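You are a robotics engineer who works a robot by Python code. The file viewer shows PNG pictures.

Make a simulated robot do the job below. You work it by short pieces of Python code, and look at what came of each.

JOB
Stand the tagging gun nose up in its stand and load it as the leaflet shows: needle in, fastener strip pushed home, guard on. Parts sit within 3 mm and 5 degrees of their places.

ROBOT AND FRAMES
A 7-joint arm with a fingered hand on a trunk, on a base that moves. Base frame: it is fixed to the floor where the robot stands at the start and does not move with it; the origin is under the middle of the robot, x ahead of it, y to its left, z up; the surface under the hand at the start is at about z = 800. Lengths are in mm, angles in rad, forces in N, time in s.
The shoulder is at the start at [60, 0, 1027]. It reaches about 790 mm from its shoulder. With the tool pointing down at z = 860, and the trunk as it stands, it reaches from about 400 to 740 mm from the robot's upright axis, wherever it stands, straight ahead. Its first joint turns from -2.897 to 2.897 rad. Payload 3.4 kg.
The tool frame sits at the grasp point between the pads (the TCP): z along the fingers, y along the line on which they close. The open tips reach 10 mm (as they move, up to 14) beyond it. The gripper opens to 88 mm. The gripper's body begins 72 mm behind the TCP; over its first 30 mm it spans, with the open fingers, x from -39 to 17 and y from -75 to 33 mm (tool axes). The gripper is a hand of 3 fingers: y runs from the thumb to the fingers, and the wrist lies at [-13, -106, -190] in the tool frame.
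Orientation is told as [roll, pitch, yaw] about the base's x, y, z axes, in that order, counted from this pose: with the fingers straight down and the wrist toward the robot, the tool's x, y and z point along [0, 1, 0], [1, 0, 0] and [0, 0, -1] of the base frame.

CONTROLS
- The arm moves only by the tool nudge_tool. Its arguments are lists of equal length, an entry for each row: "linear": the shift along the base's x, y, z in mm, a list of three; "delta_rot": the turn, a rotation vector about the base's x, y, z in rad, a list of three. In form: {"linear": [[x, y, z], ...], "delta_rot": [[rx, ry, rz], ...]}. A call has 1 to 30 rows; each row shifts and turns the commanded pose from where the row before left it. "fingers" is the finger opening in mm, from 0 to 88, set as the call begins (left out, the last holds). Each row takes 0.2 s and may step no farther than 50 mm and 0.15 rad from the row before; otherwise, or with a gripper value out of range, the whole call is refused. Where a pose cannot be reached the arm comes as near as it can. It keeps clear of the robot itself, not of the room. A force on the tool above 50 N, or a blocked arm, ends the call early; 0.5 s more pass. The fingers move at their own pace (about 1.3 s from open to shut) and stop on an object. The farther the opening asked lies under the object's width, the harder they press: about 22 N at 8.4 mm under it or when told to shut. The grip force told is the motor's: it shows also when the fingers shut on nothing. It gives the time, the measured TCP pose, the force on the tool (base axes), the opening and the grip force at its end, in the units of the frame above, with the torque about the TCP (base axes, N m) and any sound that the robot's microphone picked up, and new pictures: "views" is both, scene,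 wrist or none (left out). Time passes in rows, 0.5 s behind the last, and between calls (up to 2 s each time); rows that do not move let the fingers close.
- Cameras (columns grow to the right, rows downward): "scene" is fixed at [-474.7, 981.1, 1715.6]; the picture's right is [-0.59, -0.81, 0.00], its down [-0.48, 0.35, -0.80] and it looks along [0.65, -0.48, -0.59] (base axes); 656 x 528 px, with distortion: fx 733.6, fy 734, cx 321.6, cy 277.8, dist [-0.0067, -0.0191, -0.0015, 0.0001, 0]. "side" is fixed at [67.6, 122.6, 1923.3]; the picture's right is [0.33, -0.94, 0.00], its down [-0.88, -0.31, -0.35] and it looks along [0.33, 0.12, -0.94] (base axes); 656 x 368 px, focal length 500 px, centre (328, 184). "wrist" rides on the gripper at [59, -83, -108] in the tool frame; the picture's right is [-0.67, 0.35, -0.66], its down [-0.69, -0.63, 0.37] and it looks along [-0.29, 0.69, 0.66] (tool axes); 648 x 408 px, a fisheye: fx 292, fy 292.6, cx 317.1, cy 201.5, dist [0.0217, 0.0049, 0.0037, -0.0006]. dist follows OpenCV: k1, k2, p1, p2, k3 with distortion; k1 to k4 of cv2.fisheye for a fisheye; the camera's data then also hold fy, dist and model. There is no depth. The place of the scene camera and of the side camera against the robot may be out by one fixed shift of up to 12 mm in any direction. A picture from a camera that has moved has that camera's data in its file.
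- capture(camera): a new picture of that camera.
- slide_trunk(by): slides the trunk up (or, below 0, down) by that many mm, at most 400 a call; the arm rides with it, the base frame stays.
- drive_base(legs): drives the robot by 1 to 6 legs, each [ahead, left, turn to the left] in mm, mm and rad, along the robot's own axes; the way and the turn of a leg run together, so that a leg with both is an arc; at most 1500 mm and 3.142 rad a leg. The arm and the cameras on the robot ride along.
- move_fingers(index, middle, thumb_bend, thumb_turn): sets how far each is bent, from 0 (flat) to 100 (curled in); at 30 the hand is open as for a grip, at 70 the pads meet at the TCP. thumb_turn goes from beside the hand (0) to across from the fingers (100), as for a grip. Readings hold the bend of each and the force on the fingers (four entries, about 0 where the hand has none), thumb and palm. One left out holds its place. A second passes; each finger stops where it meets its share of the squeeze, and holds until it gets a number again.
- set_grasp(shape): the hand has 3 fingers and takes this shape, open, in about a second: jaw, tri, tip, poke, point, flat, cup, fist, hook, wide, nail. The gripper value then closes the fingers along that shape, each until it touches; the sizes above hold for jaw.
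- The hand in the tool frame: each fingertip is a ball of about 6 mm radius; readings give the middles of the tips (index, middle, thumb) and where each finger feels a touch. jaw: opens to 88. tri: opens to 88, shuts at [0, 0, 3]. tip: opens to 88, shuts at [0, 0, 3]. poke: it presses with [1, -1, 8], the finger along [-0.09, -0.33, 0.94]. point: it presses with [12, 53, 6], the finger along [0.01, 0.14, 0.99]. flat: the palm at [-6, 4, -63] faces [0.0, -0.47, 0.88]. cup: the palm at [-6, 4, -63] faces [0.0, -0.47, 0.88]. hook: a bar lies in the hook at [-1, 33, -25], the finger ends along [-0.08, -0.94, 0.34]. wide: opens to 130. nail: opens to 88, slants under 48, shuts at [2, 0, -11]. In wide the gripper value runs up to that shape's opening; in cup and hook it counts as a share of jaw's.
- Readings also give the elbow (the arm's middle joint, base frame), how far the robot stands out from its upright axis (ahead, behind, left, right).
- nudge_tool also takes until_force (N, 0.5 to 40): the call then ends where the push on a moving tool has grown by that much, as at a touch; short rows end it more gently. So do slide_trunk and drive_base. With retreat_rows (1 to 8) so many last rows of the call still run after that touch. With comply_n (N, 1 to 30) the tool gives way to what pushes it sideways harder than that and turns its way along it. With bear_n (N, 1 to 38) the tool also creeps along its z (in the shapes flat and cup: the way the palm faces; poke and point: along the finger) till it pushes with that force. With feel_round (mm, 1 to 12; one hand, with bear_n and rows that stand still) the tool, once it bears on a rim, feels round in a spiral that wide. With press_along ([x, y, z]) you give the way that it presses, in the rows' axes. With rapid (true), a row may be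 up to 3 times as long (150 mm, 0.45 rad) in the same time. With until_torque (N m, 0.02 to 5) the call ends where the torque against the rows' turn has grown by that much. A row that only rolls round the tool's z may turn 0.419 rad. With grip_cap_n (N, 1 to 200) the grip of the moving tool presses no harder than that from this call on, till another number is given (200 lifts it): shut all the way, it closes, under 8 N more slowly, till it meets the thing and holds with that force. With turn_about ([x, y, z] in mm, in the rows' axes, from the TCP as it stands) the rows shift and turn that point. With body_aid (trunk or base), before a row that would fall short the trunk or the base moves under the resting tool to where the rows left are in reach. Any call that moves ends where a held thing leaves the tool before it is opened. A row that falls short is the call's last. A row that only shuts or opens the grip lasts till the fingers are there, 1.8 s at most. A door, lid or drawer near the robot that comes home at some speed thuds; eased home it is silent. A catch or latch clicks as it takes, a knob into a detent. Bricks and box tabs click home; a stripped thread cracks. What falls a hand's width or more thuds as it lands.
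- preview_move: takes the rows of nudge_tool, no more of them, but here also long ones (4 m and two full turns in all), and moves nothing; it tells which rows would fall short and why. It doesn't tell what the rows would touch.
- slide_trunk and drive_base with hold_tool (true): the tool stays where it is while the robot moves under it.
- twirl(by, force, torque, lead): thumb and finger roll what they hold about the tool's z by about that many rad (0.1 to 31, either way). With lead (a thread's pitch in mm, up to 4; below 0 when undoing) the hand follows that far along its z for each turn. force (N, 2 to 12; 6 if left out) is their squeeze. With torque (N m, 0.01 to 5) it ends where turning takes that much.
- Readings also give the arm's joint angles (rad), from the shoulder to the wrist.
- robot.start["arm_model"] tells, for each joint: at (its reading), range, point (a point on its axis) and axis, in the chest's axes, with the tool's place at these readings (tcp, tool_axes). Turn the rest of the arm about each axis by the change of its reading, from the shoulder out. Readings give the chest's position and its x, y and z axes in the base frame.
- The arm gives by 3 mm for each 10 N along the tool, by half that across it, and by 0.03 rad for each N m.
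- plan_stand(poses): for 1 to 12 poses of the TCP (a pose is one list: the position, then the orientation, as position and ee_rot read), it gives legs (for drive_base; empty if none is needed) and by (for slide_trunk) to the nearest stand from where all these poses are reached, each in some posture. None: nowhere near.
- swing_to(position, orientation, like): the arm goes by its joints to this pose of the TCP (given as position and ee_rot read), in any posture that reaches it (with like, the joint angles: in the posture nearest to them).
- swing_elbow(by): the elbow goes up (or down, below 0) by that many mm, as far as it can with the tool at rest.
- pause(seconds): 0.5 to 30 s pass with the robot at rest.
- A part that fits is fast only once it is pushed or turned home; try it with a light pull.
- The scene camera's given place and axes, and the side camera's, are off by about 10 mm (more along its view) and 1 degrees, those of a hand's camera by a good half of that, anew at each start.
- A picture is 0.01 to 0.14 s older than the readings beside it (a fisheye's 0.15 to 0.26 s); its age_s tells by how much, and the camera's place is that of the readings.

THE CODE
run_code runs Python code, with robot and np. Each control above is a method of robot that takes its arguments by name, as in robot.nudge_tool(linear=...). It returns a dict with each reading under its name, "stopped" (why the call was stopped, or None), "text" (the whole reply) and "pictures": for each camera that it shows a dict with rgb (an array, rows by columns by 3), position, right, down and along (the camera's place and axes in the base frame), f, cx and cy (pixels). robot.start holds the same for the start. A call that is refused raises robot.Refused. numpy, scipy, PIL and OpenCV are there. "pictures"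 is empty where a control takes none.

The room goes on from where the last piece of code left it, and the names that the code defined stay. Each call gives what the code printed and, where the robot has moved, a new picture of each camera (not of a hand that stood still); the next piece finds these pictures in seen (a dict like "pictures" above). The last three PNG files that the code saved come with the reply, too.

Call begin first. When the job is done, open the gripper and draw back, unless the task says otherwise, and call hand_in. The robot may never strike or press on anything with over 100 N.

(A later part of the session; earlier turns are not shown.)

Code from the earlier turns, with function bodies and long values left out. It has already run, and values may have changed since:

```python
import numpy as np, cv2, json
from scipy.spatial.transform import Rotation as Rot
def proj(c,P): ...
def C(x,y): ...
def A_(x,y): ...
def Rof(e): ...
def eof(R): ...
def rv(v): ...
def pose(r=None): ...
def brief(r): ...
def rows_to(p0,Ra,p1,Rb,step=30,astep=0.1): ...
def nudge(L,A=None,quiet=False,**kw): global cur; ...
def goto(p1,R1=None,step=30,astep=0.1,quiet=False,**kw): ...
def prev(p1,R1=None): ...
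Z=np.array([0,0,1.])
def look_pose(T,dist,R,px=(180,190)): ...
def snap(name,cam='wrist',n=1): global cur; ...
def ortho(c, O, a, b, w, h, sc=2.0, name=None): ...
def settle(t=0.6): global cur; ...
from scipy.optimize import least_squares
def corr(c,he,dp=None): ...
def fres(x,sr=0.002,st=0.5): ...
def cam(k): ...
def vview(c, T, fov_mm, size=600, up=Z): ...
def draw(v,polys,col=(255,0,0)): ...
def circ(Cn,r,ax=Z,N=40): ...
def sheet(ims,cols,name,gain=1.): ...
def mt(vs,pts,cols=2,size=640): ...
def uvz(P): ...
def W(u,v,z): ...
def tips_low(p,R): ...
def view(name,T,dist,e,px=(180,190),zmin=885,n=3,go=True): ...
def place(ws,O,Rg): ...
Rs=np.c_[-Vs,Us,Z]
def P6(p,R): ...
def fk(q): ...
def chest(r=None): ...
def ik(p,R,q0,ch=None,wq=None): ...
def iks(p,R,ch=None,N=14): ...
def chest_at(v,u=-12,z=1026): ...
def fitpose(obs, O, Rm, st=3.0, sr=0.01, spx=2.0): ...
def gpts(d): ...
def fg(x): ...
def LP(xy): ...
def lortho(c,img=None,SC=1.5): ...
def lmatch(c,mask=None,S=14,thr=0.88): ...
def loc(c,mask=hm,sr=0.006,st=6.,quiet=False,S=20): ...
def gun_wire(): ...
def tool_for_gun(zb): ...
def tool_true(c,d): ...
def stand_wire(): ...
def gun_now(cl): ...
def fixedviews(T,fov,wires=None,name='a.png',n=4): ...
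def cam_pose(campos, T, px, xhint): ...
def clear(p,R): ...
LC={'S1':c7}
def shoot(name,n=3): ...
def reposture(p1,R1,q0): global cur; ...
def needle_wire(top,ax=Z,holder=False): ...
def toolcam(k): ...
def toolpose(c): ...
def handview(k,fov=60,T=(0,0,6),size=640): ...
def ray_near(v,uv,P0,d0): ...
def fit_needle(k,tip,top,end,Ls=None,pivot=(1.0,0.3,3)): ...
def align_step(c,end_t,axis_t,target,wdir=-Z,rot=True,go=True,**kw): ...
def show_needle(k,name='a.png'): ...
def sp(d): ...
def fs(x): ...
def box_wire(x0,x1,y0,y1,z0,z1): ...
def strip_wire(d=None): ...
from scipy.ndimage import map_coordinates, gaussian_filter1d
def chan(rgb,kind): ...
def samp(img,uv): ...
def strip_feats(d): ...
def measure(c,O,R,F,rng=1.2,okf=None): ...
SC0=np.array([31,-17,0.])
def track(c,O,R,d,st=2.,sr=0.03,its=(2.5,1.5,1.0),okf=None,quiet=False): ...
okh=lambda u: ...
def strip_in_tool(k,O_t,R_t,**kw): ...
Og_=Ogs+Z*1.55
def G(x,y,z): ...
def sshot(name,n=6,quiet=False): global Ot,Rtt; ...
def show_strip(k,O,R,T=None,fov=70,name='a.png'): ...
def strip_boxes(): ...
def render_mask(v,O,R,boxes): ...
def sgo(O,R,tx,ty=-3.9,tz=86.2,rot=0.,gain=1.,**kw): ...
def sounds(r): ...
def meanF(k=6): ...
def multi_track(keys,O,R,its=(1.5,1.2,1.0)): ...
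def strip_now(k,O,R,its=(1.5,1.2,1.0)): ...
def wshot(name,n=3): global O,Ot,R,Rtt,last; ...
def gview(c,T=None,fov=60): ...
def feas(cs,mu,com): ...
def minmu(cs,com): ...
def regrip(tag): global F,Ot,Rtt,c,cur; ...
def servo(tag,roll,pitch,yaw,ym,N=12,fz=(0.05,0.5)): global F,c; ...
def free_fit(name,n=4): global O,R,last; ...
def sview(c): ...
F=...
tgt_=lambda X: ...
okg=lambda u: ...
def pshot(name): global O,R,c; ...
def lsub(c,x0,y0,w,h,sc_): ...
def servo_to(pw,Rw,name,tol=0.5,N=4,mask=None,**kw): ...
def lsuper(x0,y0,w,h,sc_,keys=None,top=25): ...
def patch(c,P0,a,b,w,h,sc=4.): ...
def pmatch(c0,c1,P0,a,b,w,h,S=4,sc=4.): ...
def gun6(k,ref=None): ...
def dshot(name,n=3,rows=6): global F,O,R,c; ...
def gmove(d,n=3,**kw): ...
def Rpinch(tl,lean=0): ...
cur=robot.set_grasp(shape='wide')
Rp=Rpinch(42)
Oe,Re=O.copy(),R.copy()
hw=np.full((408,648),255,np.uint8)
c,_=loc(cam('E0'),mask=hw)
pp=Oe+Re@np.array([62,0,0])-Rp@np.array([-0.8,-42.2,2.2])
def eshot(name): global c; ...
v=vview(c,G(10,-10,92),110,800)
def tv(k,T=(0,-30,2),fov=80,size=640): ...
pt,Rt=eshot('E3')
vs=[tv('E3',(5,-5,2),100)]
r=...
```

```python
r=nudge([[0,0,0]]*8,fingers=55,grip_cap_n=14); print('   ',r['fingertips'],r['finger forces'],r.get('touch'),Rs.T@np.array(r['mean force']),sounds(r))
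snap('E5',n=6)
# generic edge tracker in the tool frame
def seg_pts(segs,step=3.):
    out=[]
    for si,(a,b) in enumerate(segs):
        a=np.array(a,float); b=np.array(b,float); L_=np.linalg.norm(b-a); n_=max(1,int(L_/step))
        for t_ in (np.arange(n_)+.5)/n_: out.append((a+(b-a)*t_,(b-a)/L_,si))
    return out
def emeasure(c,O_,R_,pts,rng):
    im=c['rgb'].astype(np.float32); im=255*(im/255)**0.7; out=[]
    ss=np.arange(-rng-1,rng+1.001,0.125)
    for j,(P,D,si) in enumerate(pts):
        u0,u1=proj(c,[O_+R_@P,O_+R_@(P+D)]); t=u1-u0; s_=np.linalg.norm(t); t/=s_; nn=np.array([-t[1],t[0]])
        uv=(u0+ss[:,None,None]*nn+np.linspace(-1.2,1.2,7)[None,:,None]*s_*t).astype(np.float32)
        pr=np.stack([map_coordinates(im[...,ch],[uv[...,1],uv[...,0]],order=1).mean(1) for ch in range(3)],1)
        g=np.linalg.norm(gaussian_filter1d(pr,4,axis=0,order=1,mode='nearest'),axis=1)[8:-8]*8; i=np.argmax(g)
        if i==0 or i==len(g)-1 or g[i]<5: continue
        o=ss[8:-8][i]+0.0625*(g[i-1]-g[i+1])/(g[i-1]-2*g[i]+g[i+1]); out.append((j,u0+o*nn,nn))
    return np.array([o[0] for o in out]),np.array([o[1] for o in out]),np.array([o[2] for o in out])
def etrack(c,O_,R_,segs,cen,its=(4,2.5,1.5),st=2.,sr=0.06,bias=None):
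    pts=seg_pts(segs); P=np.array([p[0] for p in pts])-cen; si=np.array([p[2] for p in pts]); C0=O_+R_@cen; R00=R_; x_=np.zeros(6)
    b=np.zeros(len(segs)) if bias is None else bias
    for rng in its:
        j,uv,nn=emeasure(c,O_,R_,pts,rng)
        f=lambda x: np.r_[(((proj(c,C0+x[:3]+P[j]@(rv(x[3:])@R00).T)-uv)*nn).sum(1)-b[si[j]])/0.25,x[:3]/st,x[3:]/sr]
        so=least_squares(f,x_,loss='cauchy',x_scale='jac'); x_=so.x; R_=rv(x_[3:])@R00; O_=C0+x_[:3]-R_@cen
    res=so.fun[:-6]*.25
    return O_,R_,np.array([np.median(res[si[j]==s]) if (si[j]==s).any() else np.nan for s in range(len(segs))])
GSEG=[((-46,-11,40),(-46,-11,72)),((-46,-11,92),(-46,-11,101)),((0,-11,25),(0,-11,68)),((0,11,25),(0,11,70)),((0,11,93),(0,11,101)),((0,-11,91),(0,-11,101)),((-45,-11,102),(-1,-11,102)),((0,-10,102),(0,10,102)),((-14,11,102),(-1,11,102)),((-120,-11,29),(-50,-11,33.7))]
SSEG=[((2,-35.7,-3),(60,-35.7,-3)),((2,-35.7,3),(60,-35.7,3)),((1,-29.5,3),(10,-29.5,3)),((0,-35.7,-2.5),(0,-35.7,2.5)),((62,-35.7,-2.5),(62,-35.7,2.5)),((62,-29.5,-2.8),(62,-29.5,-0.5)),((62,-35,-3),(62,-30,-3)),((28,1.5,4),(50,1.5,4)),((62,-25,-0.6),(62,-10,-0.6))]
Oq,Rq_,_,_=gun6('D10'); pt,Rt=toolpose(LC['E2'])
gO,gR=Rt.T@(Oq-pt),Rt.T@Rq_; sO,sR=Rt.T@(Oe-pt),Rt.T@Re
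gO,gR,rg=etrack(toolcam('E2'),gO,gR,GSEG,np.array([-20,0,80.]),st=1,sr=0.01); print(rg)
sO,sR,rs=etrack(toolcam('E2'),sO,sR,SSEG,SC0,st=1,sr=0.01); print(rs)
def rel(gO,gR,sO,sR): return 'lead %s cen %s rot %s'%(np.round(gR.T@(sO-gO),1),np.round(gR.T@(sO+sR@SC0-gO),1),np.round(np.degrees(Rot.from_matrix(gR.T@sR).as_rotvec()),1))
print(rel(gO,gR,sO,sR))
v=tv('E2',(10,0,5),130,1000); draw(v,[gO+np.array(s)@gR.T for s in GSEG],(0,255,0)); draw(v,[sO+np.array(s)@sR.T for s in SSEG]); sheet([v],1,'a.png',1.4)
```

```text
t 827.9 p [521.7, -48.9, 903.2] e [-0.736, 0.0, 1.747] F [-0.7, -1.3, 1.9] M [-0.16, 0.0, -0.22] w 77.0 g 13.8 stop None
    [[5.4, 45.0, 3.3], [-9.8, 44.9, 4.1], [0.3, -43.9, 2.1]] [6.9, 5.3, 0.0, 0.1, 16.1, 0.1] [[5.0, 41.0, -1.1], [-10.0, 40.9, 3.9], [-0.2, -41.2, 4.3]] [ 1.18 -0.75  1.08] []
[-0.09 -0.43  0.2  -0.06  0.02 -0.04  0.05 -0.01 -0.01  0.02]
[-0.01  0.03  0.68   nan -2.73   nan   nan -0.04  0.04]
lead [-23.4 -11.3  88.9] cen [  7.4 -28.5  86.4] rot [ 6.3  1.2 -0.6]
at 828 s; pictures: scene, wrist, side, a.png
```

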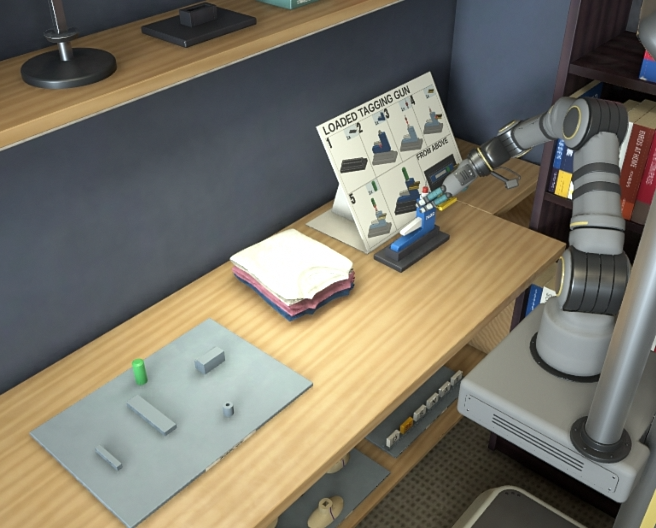

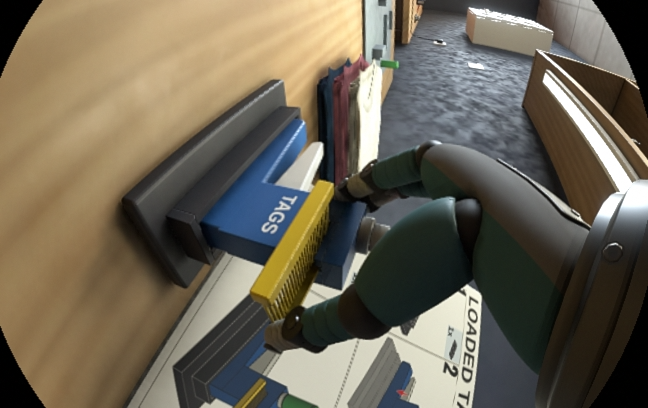

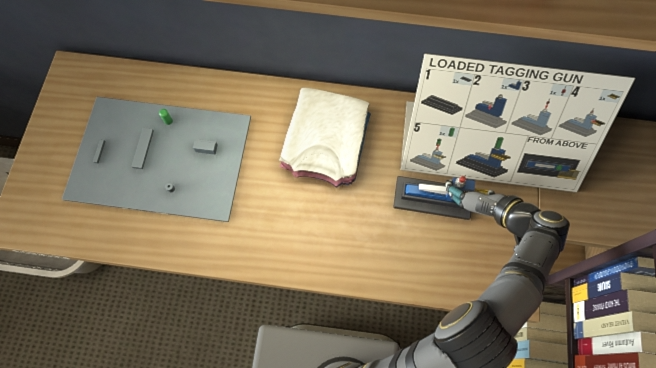

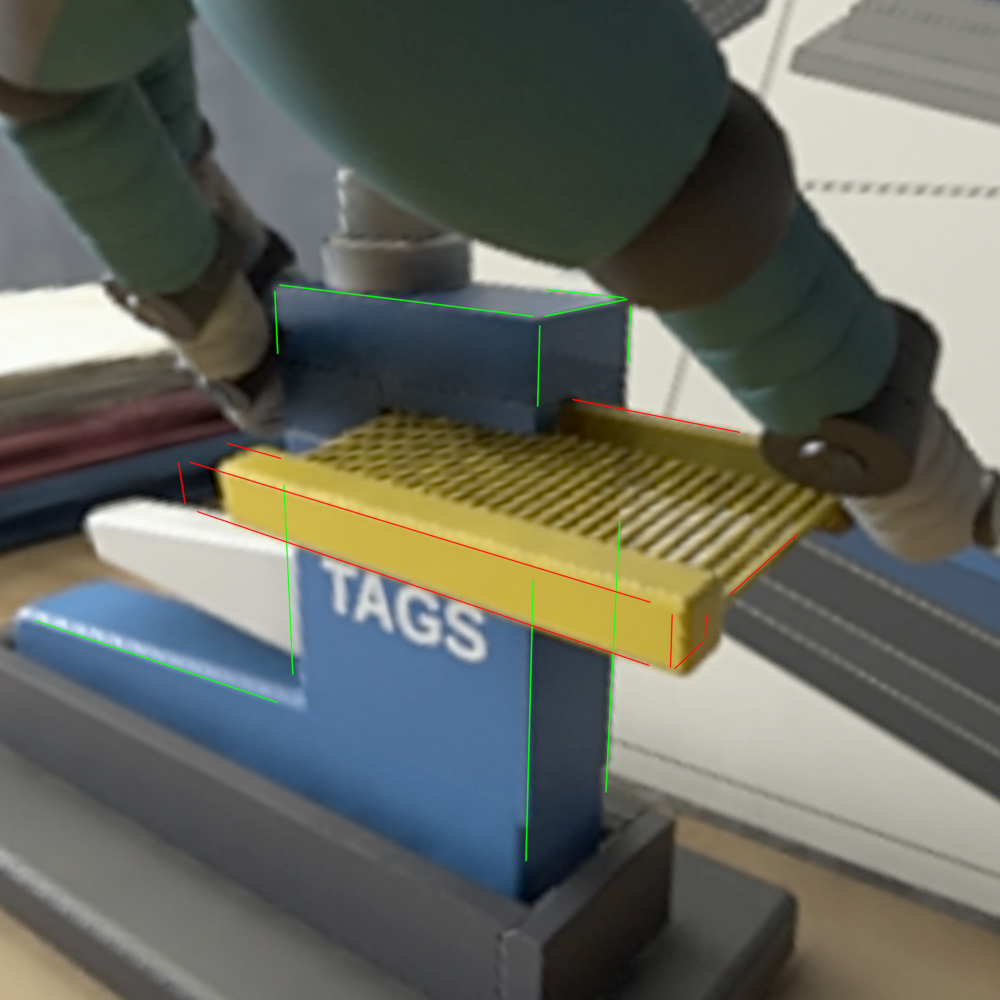

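```python
gO,gR=Rt.T@(Oq-pt),Rt.T@Rq_; sO,sR=Rt.T@(Oe-pt),Rt.T@Re
v0=tv('E2',(10,0,5),130,800); draw(v0,[gO+np.array(s)@gR.T for s in GSEG],(0,255,0)); draw(v0,[sO+np.array(s)@sR.T for s in SSEG])
Rn_=Rq_; sOn=Rt.T@(Oq+Rq_@np.array([-25.1,-3.6,86.3])-pt); sRn=Rt.T@Rq_
vs=[v0]
for k in ('E3','E4_16','E5'):
    v=tv(k,(10,0,5),130,800); draw(v,[gO+np.array(s)@gR.T for s in GSEG],(0,255,0)); draw(v,[sOn+np.array(s)@sRn.T for s in SSEG]); vs.append(v)
sheet(vs,2,'a.png',1.4)
```

```text
at 828 s; pictures: a.png
```

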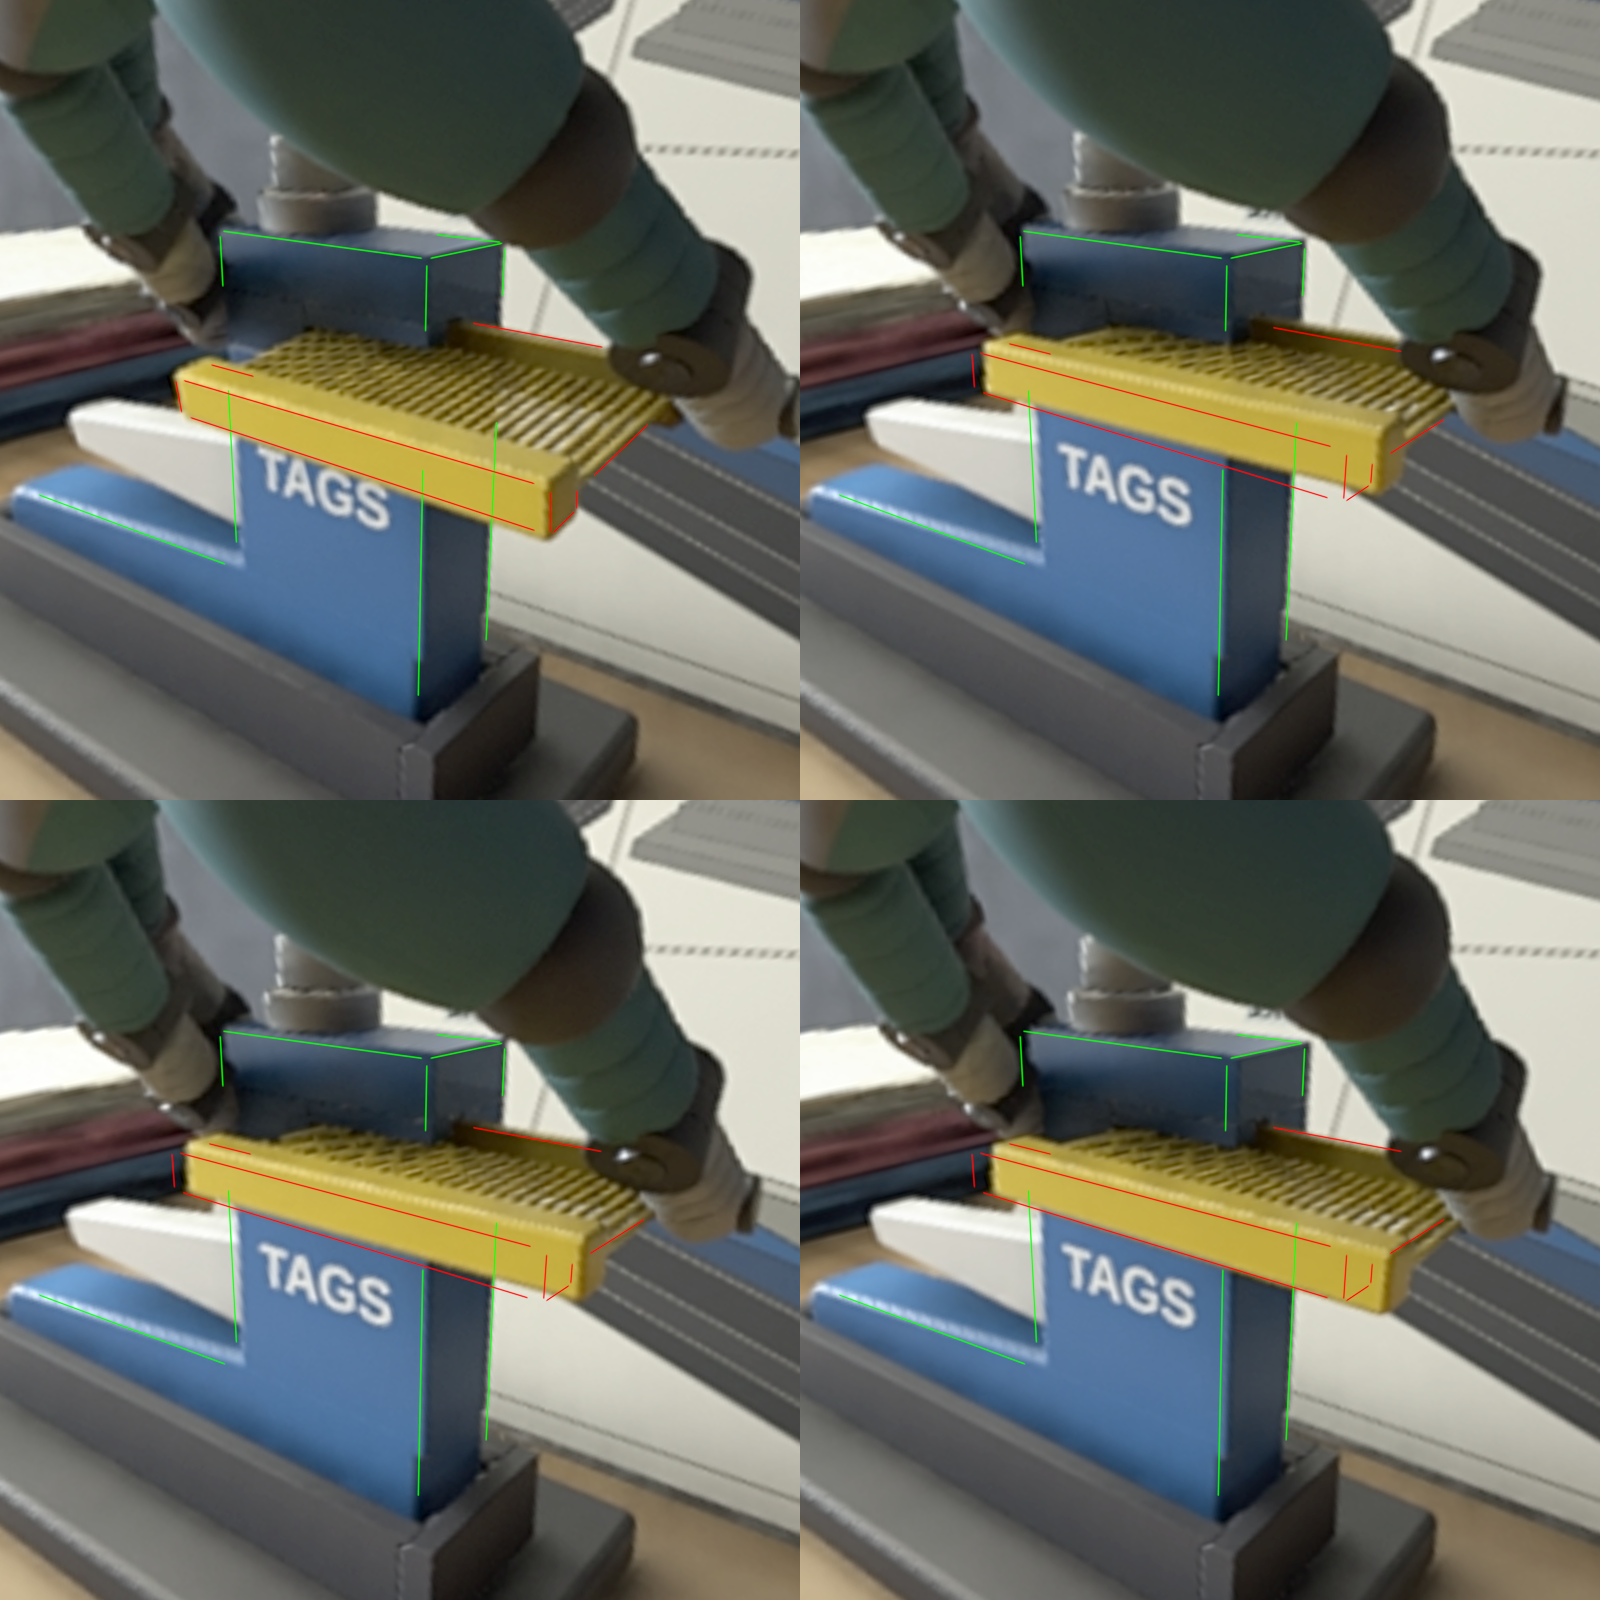

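```python
gO0,gR0,sO0,sR0=gO.copy(),gR.copy(),sO.copy(),sR.copy()
def ycam(k):
    c=toolcam(k); im=c['rgb'].astype(np.float32); y=np.clip((im[...,0]+im[...,1])/2-im[...,2]-25,0,60)*4
    return dict(c,rgb=np.dstack([y,y,y]).astype(np.uint8))
def vmatch(c0,c1,P0,P1,w,h,S=6):
    n_=P0-c0['position']; n_/=np.linalg.norm(n_); a=np.cross(n_,Rp.T@Z); a/=np.linalg.norm(a); b=np.cross(n_,a); sc=5.
    t=patch(c0,P0,a,b,w,h,sc).astype(np.float32); im=patch(c1,P1,a,b,w+2*S,h+2*S,sc).astype(np.float32)
    res=cv2.matchTemplate(im,t,cv2.TM_CCOEFF_NORMED); _,mx,_,(i,j)=cv2.minMaxLoc(res)
    if not(0<i<res.shape[1]-1 and 0<j<res.shape[0]-1): return None,mx
    dx=.5*(res[j,i-1]-res[j,i+1])/(res[j,i-1]-2*res[j,i]+res[j,i+1]); dy=.5*(res[j-1,i]-res[j+1,i])/(res[j-1,i]-2*res[j,i]+res[j+1,i])
    return proj(c1,P1+a*((i+dx)/sc-S)+b*((j+dy)/sc-S))[0],mx
GP2=[((-23,-11,61.5),28,7),((0,11,101),8,6),((0,-11,100),10,8),((-133,-8,27),12,12),((-108,-4,55),14,14),((-47,-11,38),12,14),((-32,0,104),22,7)]
SP2=[((0,-35.7,-2),7,7),((62,-35.7,-3),9,7)]
def efit(k,quiet=False):
    c0,c1=toolcam('E2'),toolcam(k); P=[];UV=[]
    for p_,w,h in GP2:
        P0=gO0+gR0@np.array(p_,float); uv,m=vmatch(c0,c1,P0,P0,w,h)
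        if uv is not None and m>0.8: P.append(p_); UV.append(uv)
    P=np.array(P,float); UV=np.array(UV); cen=np.array([-46,0,86.])
    def gp_(x): R_=gR0@rv(x[3:]); return gO0+gR0@(cen+x[:3])-R_@cen,R_
    so=least_squares(lambda x:np.r_[(proj(c1,gp_(x)[0]+P@gp_(x)[1].T)-UV).ravel()/0.2,x[:3]/1.,x[3:]/0.02],np.zeros(6),loss='soft_l1',x_scale='jac'); gO,gR=gp_(so.x); xg_=so.x
    l0=gR0.T@(sO0-gO0); y0,y1=ycam('E2'),ycam(k); Q=[];UW=[];ms=[]
    for p_,w,h in SP2:
        p_=np.array(p_,float); uv,m=vmatch(y0,y1,sO0+sR0@p_,gO+gR@(l0+p_),w,h); ms.append(round(m,2))
        if uv is not None: Q.append(p_); UW.append(uv)
    Q=np.array(Q); UW=np.array(UW)
    rail=seg_pts([((30,1.5,4),(46,1.5,4))]); 
    j0,uv0,nn0=emeasure(c0,sO0,sR0,rail,2.5); b0=np.median([((proj(c0,sO0+sR0@rail[j][0])[0]-u)@n) for j,u,n in zip(j0,uv0,nn0)])
    j1,uv1,nn1=emeasure(c1,gO+gR@l0,gR,rail,4); PR=np.array([rail[j][0] for j in j1])
    def sp_(x): return gO+gR@(l0+x[:3]),gR@rv(x[3:])
    def f(x):
        O_,R_=sp_(x); return np.r_[(proj(c1,O_+Q@R_.T)-UW).ravel()/0.25,(((proj(c1,O_+PR@R_.T)-uv1)*nn1).sum(1)-b0)/0.4,x[0]/0.3,x[1]/0.4,(x[2]+0.5)/0.6,x[3:]/0.1]
    so=least_squares(f,np.zeros(6),loss='soft_l1',x_scale='jac'); sO,sR=sp_(so.x)
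    if not quiet: print(k,len(P),ms,'gun',np.round(xg_[:3],1),np.round(np.degrees(xg_[3:]),1),rel(gO,gR,sO,sR))
    return gO,gR,sO,sR
for k in ('E2','E3','E4_8','E4_12','E4_16','E4_30','E5'): gO,gR,sO,sR=efit(k)
v=tv('E5',(10,0,5),130,800); draw(v,[gO+np.array(s)@gR.T for s in GSEG],(0,255,0)); draw(v,[sO+np.array(s)@sR.T for s in SSEG]); sheet([v],1,'a.png',1.4)
```

```text
E2 7 [1.0, 1.0] gun [-0.  0. -0.] [-0. -0. -0.] lead [-24.9  -3.6  87. ] cen [  6.2 -20.2  84.6] rot [7.6 0.2 0.5]
E3 6 [0.99, 0.99] gun [0.4 0.  0.6] [0.3 0.  0.9] lead [-24.9  -3.6  85.9] cen [  6.7 -19.4  86.4] rot [-0.2 -0.9  2.1]
E4_8 6 [0.99, 1.0] gun [0.4 1.1 0.1] [-0.5  0.1  0.6] lead [-24.9  -3.5  85.9] cen [  6.8 -19.3  86. ] rot [ 0.8 -0.7  2.2]
E4_12 6 [0.99, 1.0] gun [0.2 0.8 0.3] [-0.5  0.1  0.6] lead [-24.9  -3.5  86. ] cen [  6.9 -19.1  85.9] rot [ 0.8 -0.4  2.5]
E4_16 6 [0.99, 1.0] gun [0.1 0.5 0.3] [-0.1  0.2  0.8] lead [-24.9  -3.5  85.8] cen [  6.8 -19.1  85.9] rot [ 0.1 -0.1  2.5]
E4_30 5 [0.99, 0.99] gun [0.5 0.8 0.1] [-0.1  0.7  0.6] lead [-24.9  -3.5  85.8] cen [  7.  -18.7  85.2] rot [0.3 1.  3.1]
E5 5 [0.99, 1.0] gun [0.6 1.  0.1] [-0.3  0.4  0.5] lead [-24.9  -3.4  85.6] cen [  7.  -18.8  85.2] rot [-0.1  0.9  2.9]
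at 828 s; pictures: a.png
```

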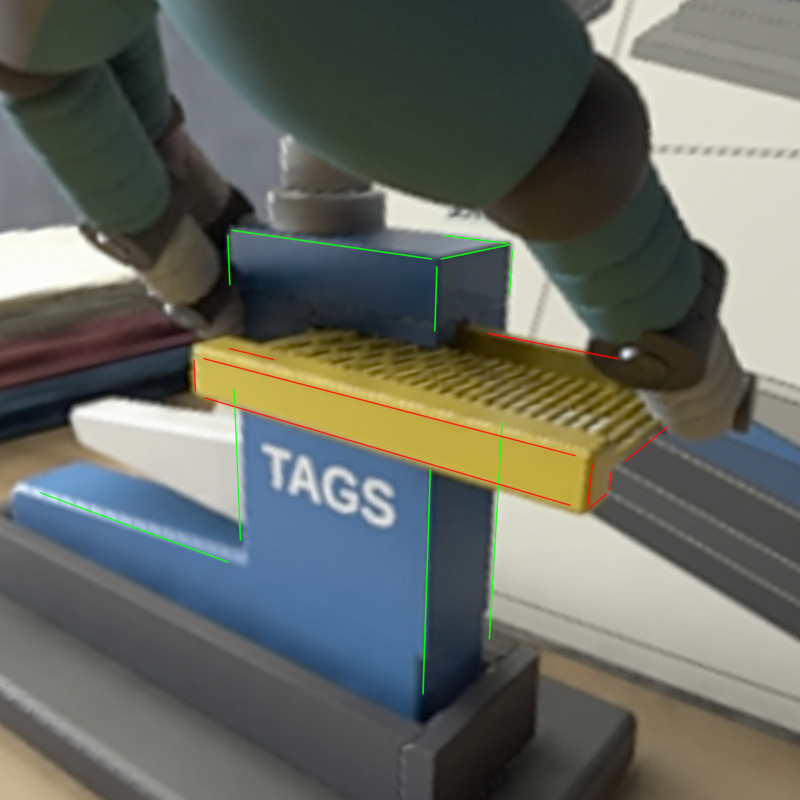

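```python
def estep(name,ry=0,rz=0,rx=0,d=(0,0,0),**kw):
    global gO,gR,sO,sR,F,ang
    piv=Rp@np.array([-2,41,2.]); w_=Rs@np.radians([rx,ry,rz])
    if np.linalg.norm(w_)>0 or np.linalg.norm(d)>0:
        r=nudge([Rs@np.array(d,float)/3]*3,[w_/3]*3,turn_about=list(map(float,piv)),quiet=True)
        if sounds(r): print('SOUND',sounds(r))
    r=nudge([[0,0,0]]*5,quiet=True,**kw); F=Rs.T@np.array(r['mean force'])
    snap(name,n=2); gO,gR,sO,sR=efit(name); ang=np.degrees(Rot.from_matrix(gR.T@sR).as_rotvec())
    print('     F',np.round(F,1),r['finger forces'],'thumb touch',(r.get('touch') or [0,0,0])[-1],sounds(r))
for i in range(8):
    estep('E6_%d'%i,rz=-0.7,ry=-0.3 if i<3 else 0)
    if ang[2]<0.5 or cur['finger forces'][4]<6 or np.linalg.norm(F)>6: break
```

```text
E6_0 6 [0.98, 0.98] gun [ 1.6  4.2 -0.4] [-1.3  2.7  1.9] lead [-25.   -4.8  87.1] cen [  7.1 -19.6  85.3] rot [1.3 2.6 3.9]
     F [ 0.2 -1.5  2.8] [7.6, 2.9, 0.0, 0.0, 11.9, 0.1] thumb touch [-1.8, -44.2, 8.5] []
E6_1 6 [0.99, 0.99] gun [1.4 4.3 0.1] [-1.5  2.8  2.2] lead [-24.9  -4.5  87.1] cen [  7.1 -19.3  85.1] rot [1.7 2.7 4. ]
     F [ 0.5 -1.4  4.4] [7.4, 2.9, 0.0, 0.0, 12.0, 0.1] thumb touch [-2.3, -44.8, 8.0] []
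Traceback (most recent call last):
  File "code122", line 11, in <module>
    estep('E6_%d'%i,rz=-0.7,ry=-0.3 if i<3 else 0)
    ~~~~~^^^^^^^^^^^^^^^^^^^^^^^^^^^^^^^^^^^^^^^^^
  File "code122", line 8, in estep
    snap(name,n=2); gO,gR,sO,sR=efit(name); ang=np.degrees(Rot.from_matrix(gR.T@sR).as_rotvec())
                                ~~~~^^^^^^
  File "code121", line 21, in efit
    so=least_squares(lambda x:np.r_[(proj(c1,gp_(x)[0]+P@gp_(x)[1].T)-UV).ravel()/0.2,x[:3]/1.,x[3:]/0.02],np.zeros(6),loss='soft_l1',x_scale='jac'); gO,gR=gp_(so.x); xg_=so.x
  File "code121", line 21, in <lambda>
    so=least_squares(lambda x:np.r_[(proj(c1,gp_(x)[0]+P@gp_(x)[1].T)-UV).ravel()/0.2,x[:3]/1.,x[3:]/0.02],np.zeros(6),loss='soft_l1',x_scale='jac'); gO,gR=gp_(so.x); xg_=so.x
                                                       ~^~~~~~~~~~~~
ValueError: matmul: Input operand 1 has a mismatch in its core dimension 0, with gufunc signature (n?,k),(k,m?)->(n?,m?) (size 3 is different from 0)
at 837 s; pictures: scene, wrist, side
```

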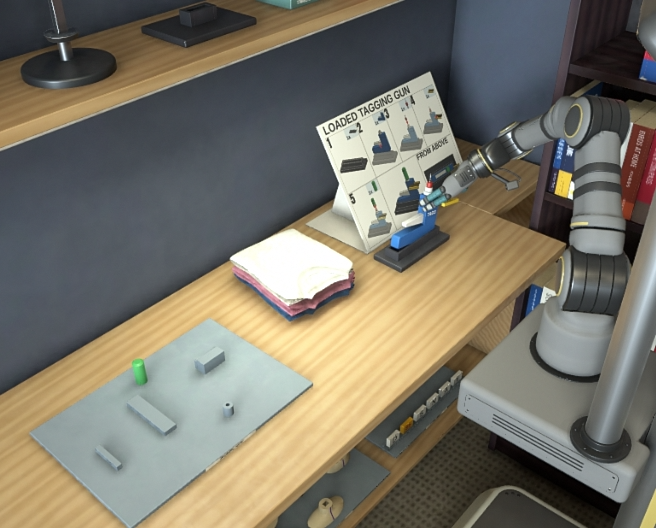

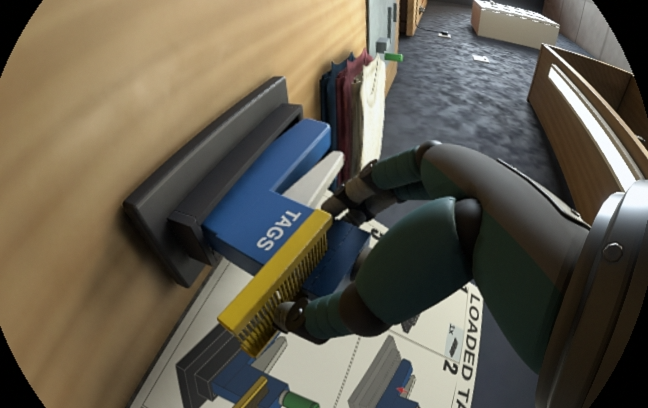

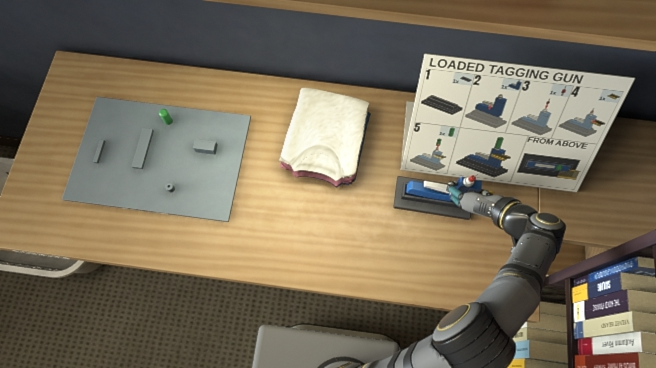

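```python
print(cur['text'])
snap('F0',n=4); c,_=loc(cam('F0'),mask=hw); LC['F0']=c
v=vview(c,G(-40,0,60),210,1000); v2=dict(v,rgb=v['rgb'].copy()); draw(v2,place(gun_wire(),Oq,Rq_),(0,255,0)); sheet([v],1,'a.png',1.4)
fixedviews(G(-50,0,50),260,None,'b.png')
```

```text
time: 837.0
position: [518.9, -47.1, 902.3]
ee_rot: [-0.743, 0.014, 1.717]
ft_force: [-0.3, 0.7, 0.1]
mean force: [-0.4, 0.24, 0.19]
moment: [0.04, 0.03, 0.02]
gripper_width: 57.9
grip_force: 0.1
shape: wide
bend: [44.0, 45.0, 44.0, 99.0]
finger forces: [0.6, 0.1, 0.0, 0.0, 0.5, 0.0]
fingertips: [[5.5, 34.6, 3.8], [-9.1, 33.5, 3.2], [0.1, -34.6, 3.1]]
touch: [[4.5, 29.3, 4.7], -, [4.6, -33.9, 7.1]]
joint angles: [1.037, 0.67, 0.337, 1.576, 0.852, 1.075, -3.019]
elbow: [169.9, -53.7, 1207.3]
joints allow a turn about the tool's z of: [1.92, -1.92]
trunk travel left (down, up): [-498.0, 92.0]
robot x, y, heading: [-25.5, 61.1, 0.218]
stands out: [527.0, 257.0, 278.0, 369.0]
chest position: [-24.1, 60.9, 1024.8]
chest axes: [[0.9766, 0.2153, 0.0004], [-0.2153, 0.9766, 0.0], [-0.0004, -0.0001, 1.0]]
loc n 13 med px 0.03 rot mrad [-0.14 -1.16  0.97] shift [-2.28  0.47 -0.7 ] sd [0.41 0.65 0.84]
at 837 s; pictures: a.png, b.png
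```

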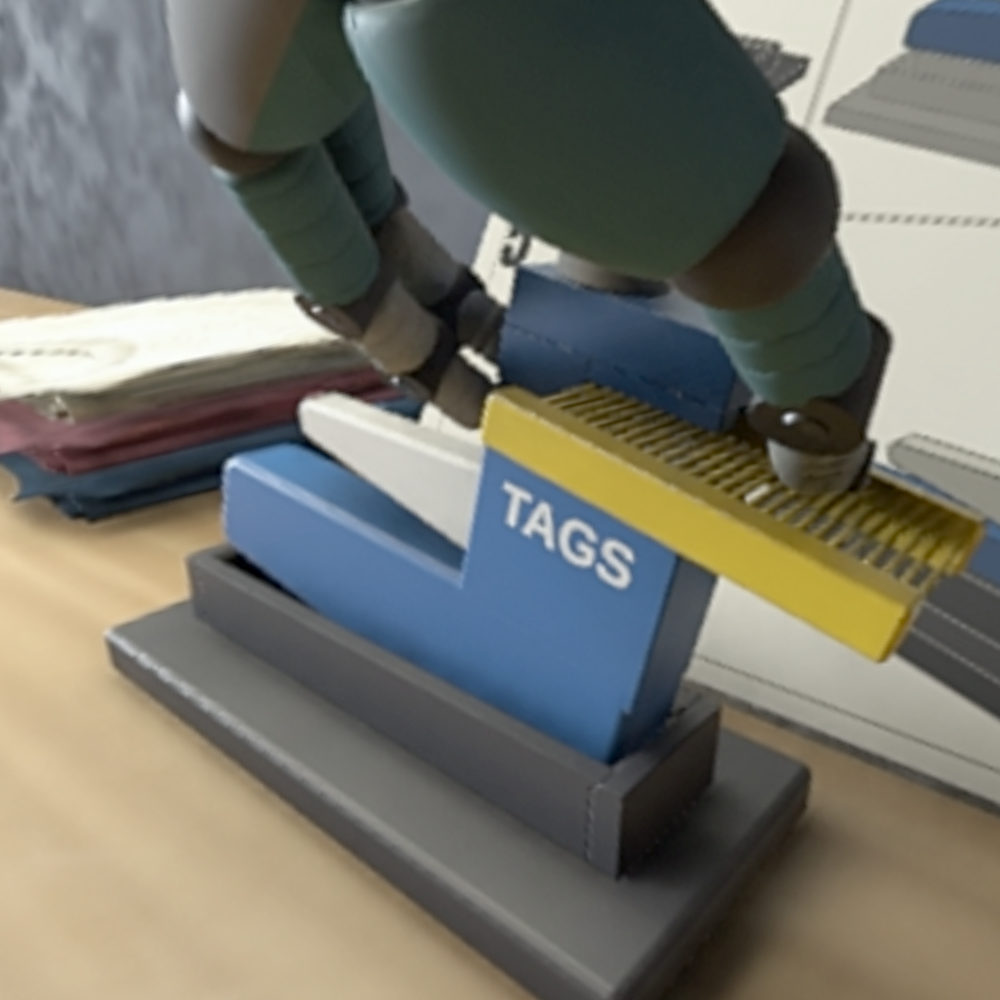

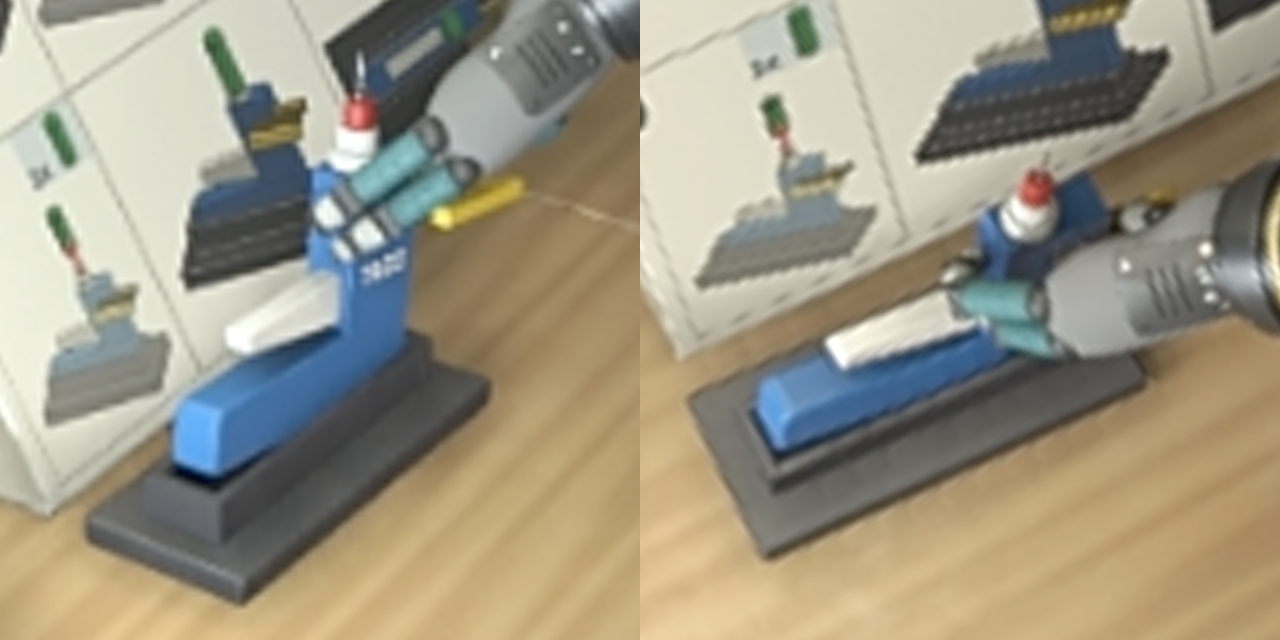

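```python
vs=[]
for i in range(3):
    r=gmove([-5,0,1.2],10,until_force=3); r=nudge([[0,0,0]]*3,quiet=True); print(r['finger forces'],r.get('touch'),Rs.T@np.array(r['mean force']),sounds(r))
    snap('F1_%d'%i,n=2); c,_=loc(cam('F1_%d'%i),mask=hw,quiet=True); v=vview(c,G(-40,0,60),210,640); vs.append(v)
    if np.linalg.norm(r['mean force'])>3: break
sheet(vs,2,'a.png',1.4)
```

```text
[0.2, 0.0, 0.1, 0.0, 1.1, 0.0] [None, None, [1.3, -36.3, 8.8]] [-0.22 -0.28  0.85] []
[0.0, 0.1, 0.0, 0.0, 0.3, 0.0] None [ 0.35 -0.22  0.54] []
[0.0, 0.0, 0.0, 0.0, 3.8, 0.0] [None, None, [0.4, -35.4, 6.0]] [ 2.45 -0.46  1.84] []
at 847 s; pictures: scene, wrist, side, a.png
```

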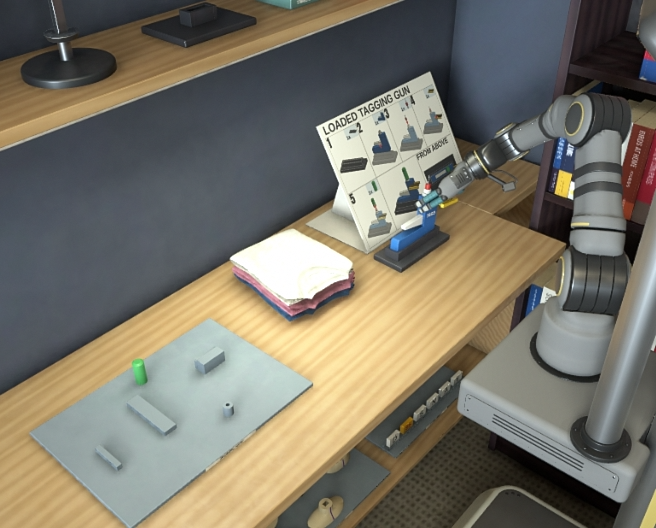

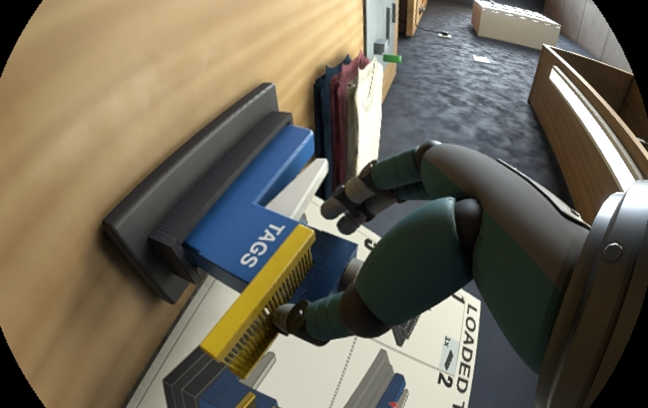

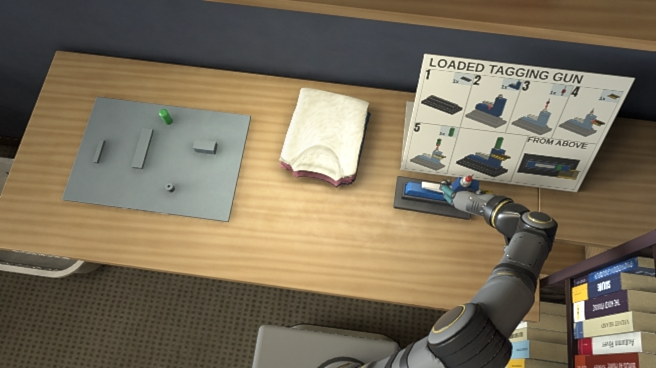

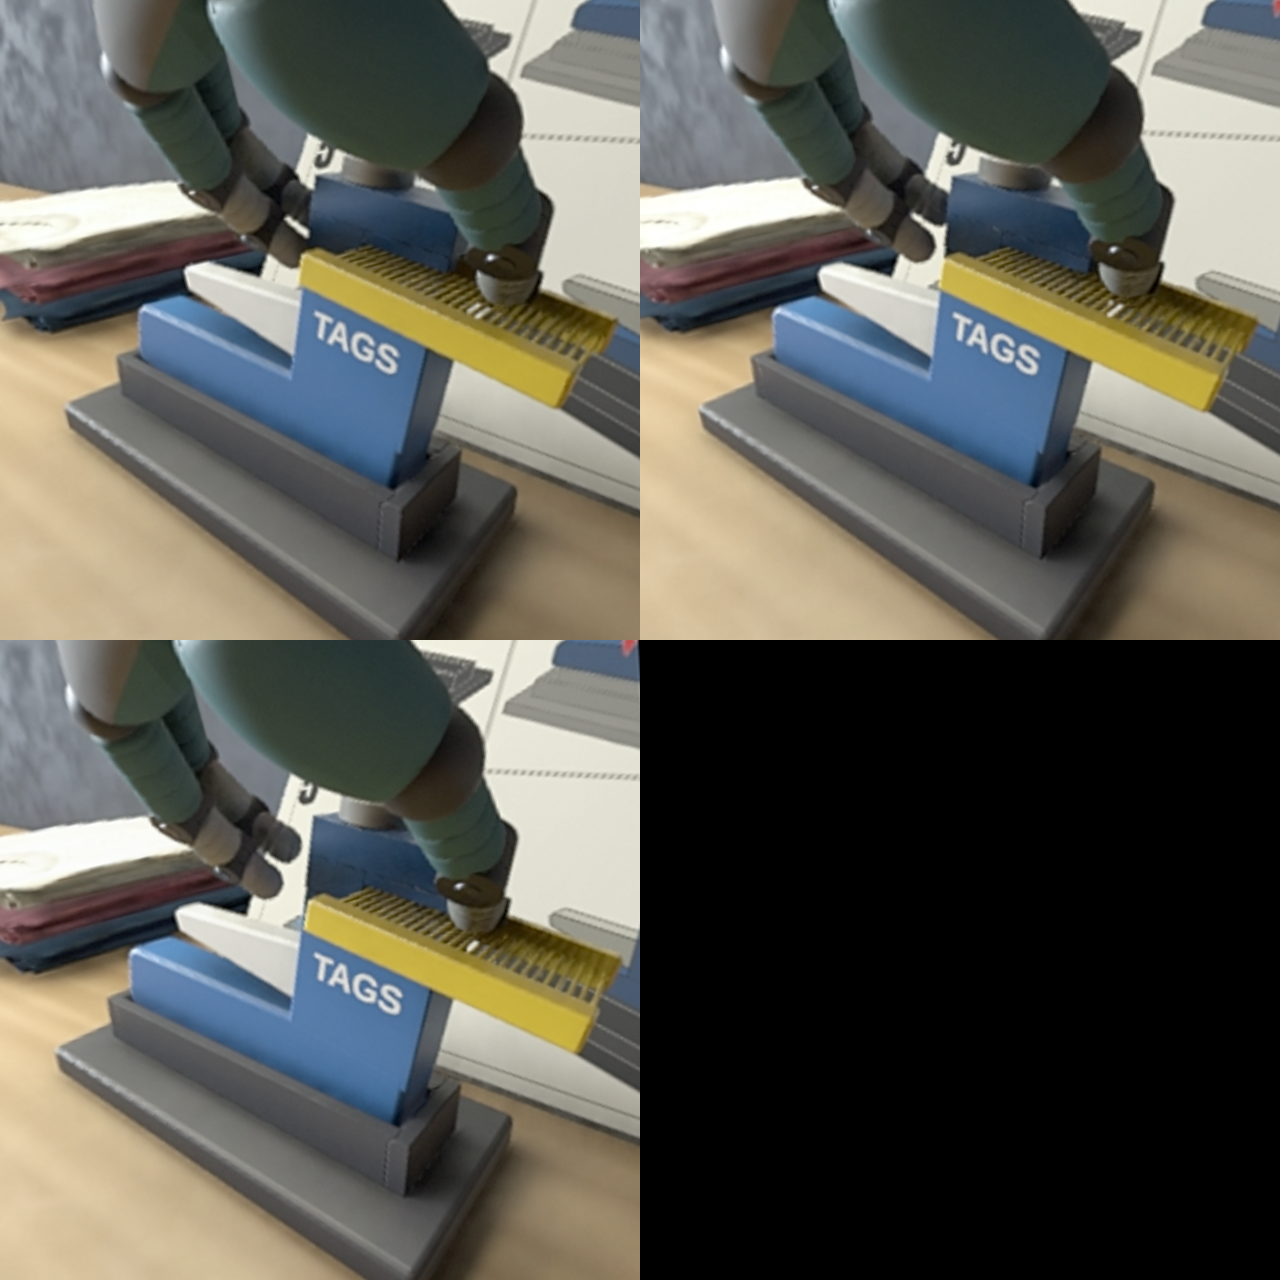

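```python
r=gmove([5,-1.5,1.5],6); r=nudge([[0,0,0]]*3,quiet=True); print(r['finger forces'],r.get('touch'),Rs.T@np.array(r['mean force']))
r=nudge([list(-Rp[:,2]*2.5)]*24,until_force=2.5); print(r['finger forces'],sounds(r))
nudge([[0,0,0]]*3,fingers=88,grip_cap_n=200,quiet=True)
settle(); snap('F2',n=4); c,_=loc(cam('F2'),mask=hw); LC['F2']=c
v=vview(c,G(-50,0,60),210,1000); sheet([v],1,'a.png',1.4)
fixedviews(G(-70,0,40),200,None,'b.png')
```

```text
[0.1, 0.1, 0.1, 0.0, 0.1, 0.0] None [-0.09 -0.14 -0.47]
t 854.5 p [477.5, -45.9, 952.1] e [-0.742, 0.016, 1.716] F [-0.4, 0.1, 0.3] M [-0.01, 0.01, -0.01] w 55.3 g 0.0 stop None
[0.0, 0.0, 0.0, 0.0, 0.1, 0.1] []
loc n 14 med px 0.03 rot mrad [-1.35 -0.79  0.35] shift [-2.31  1.36 -0.02] sd [0.49 0.96 0.75]
at 856 s; pictures: scene, wrist, side, a.png, b.png
```

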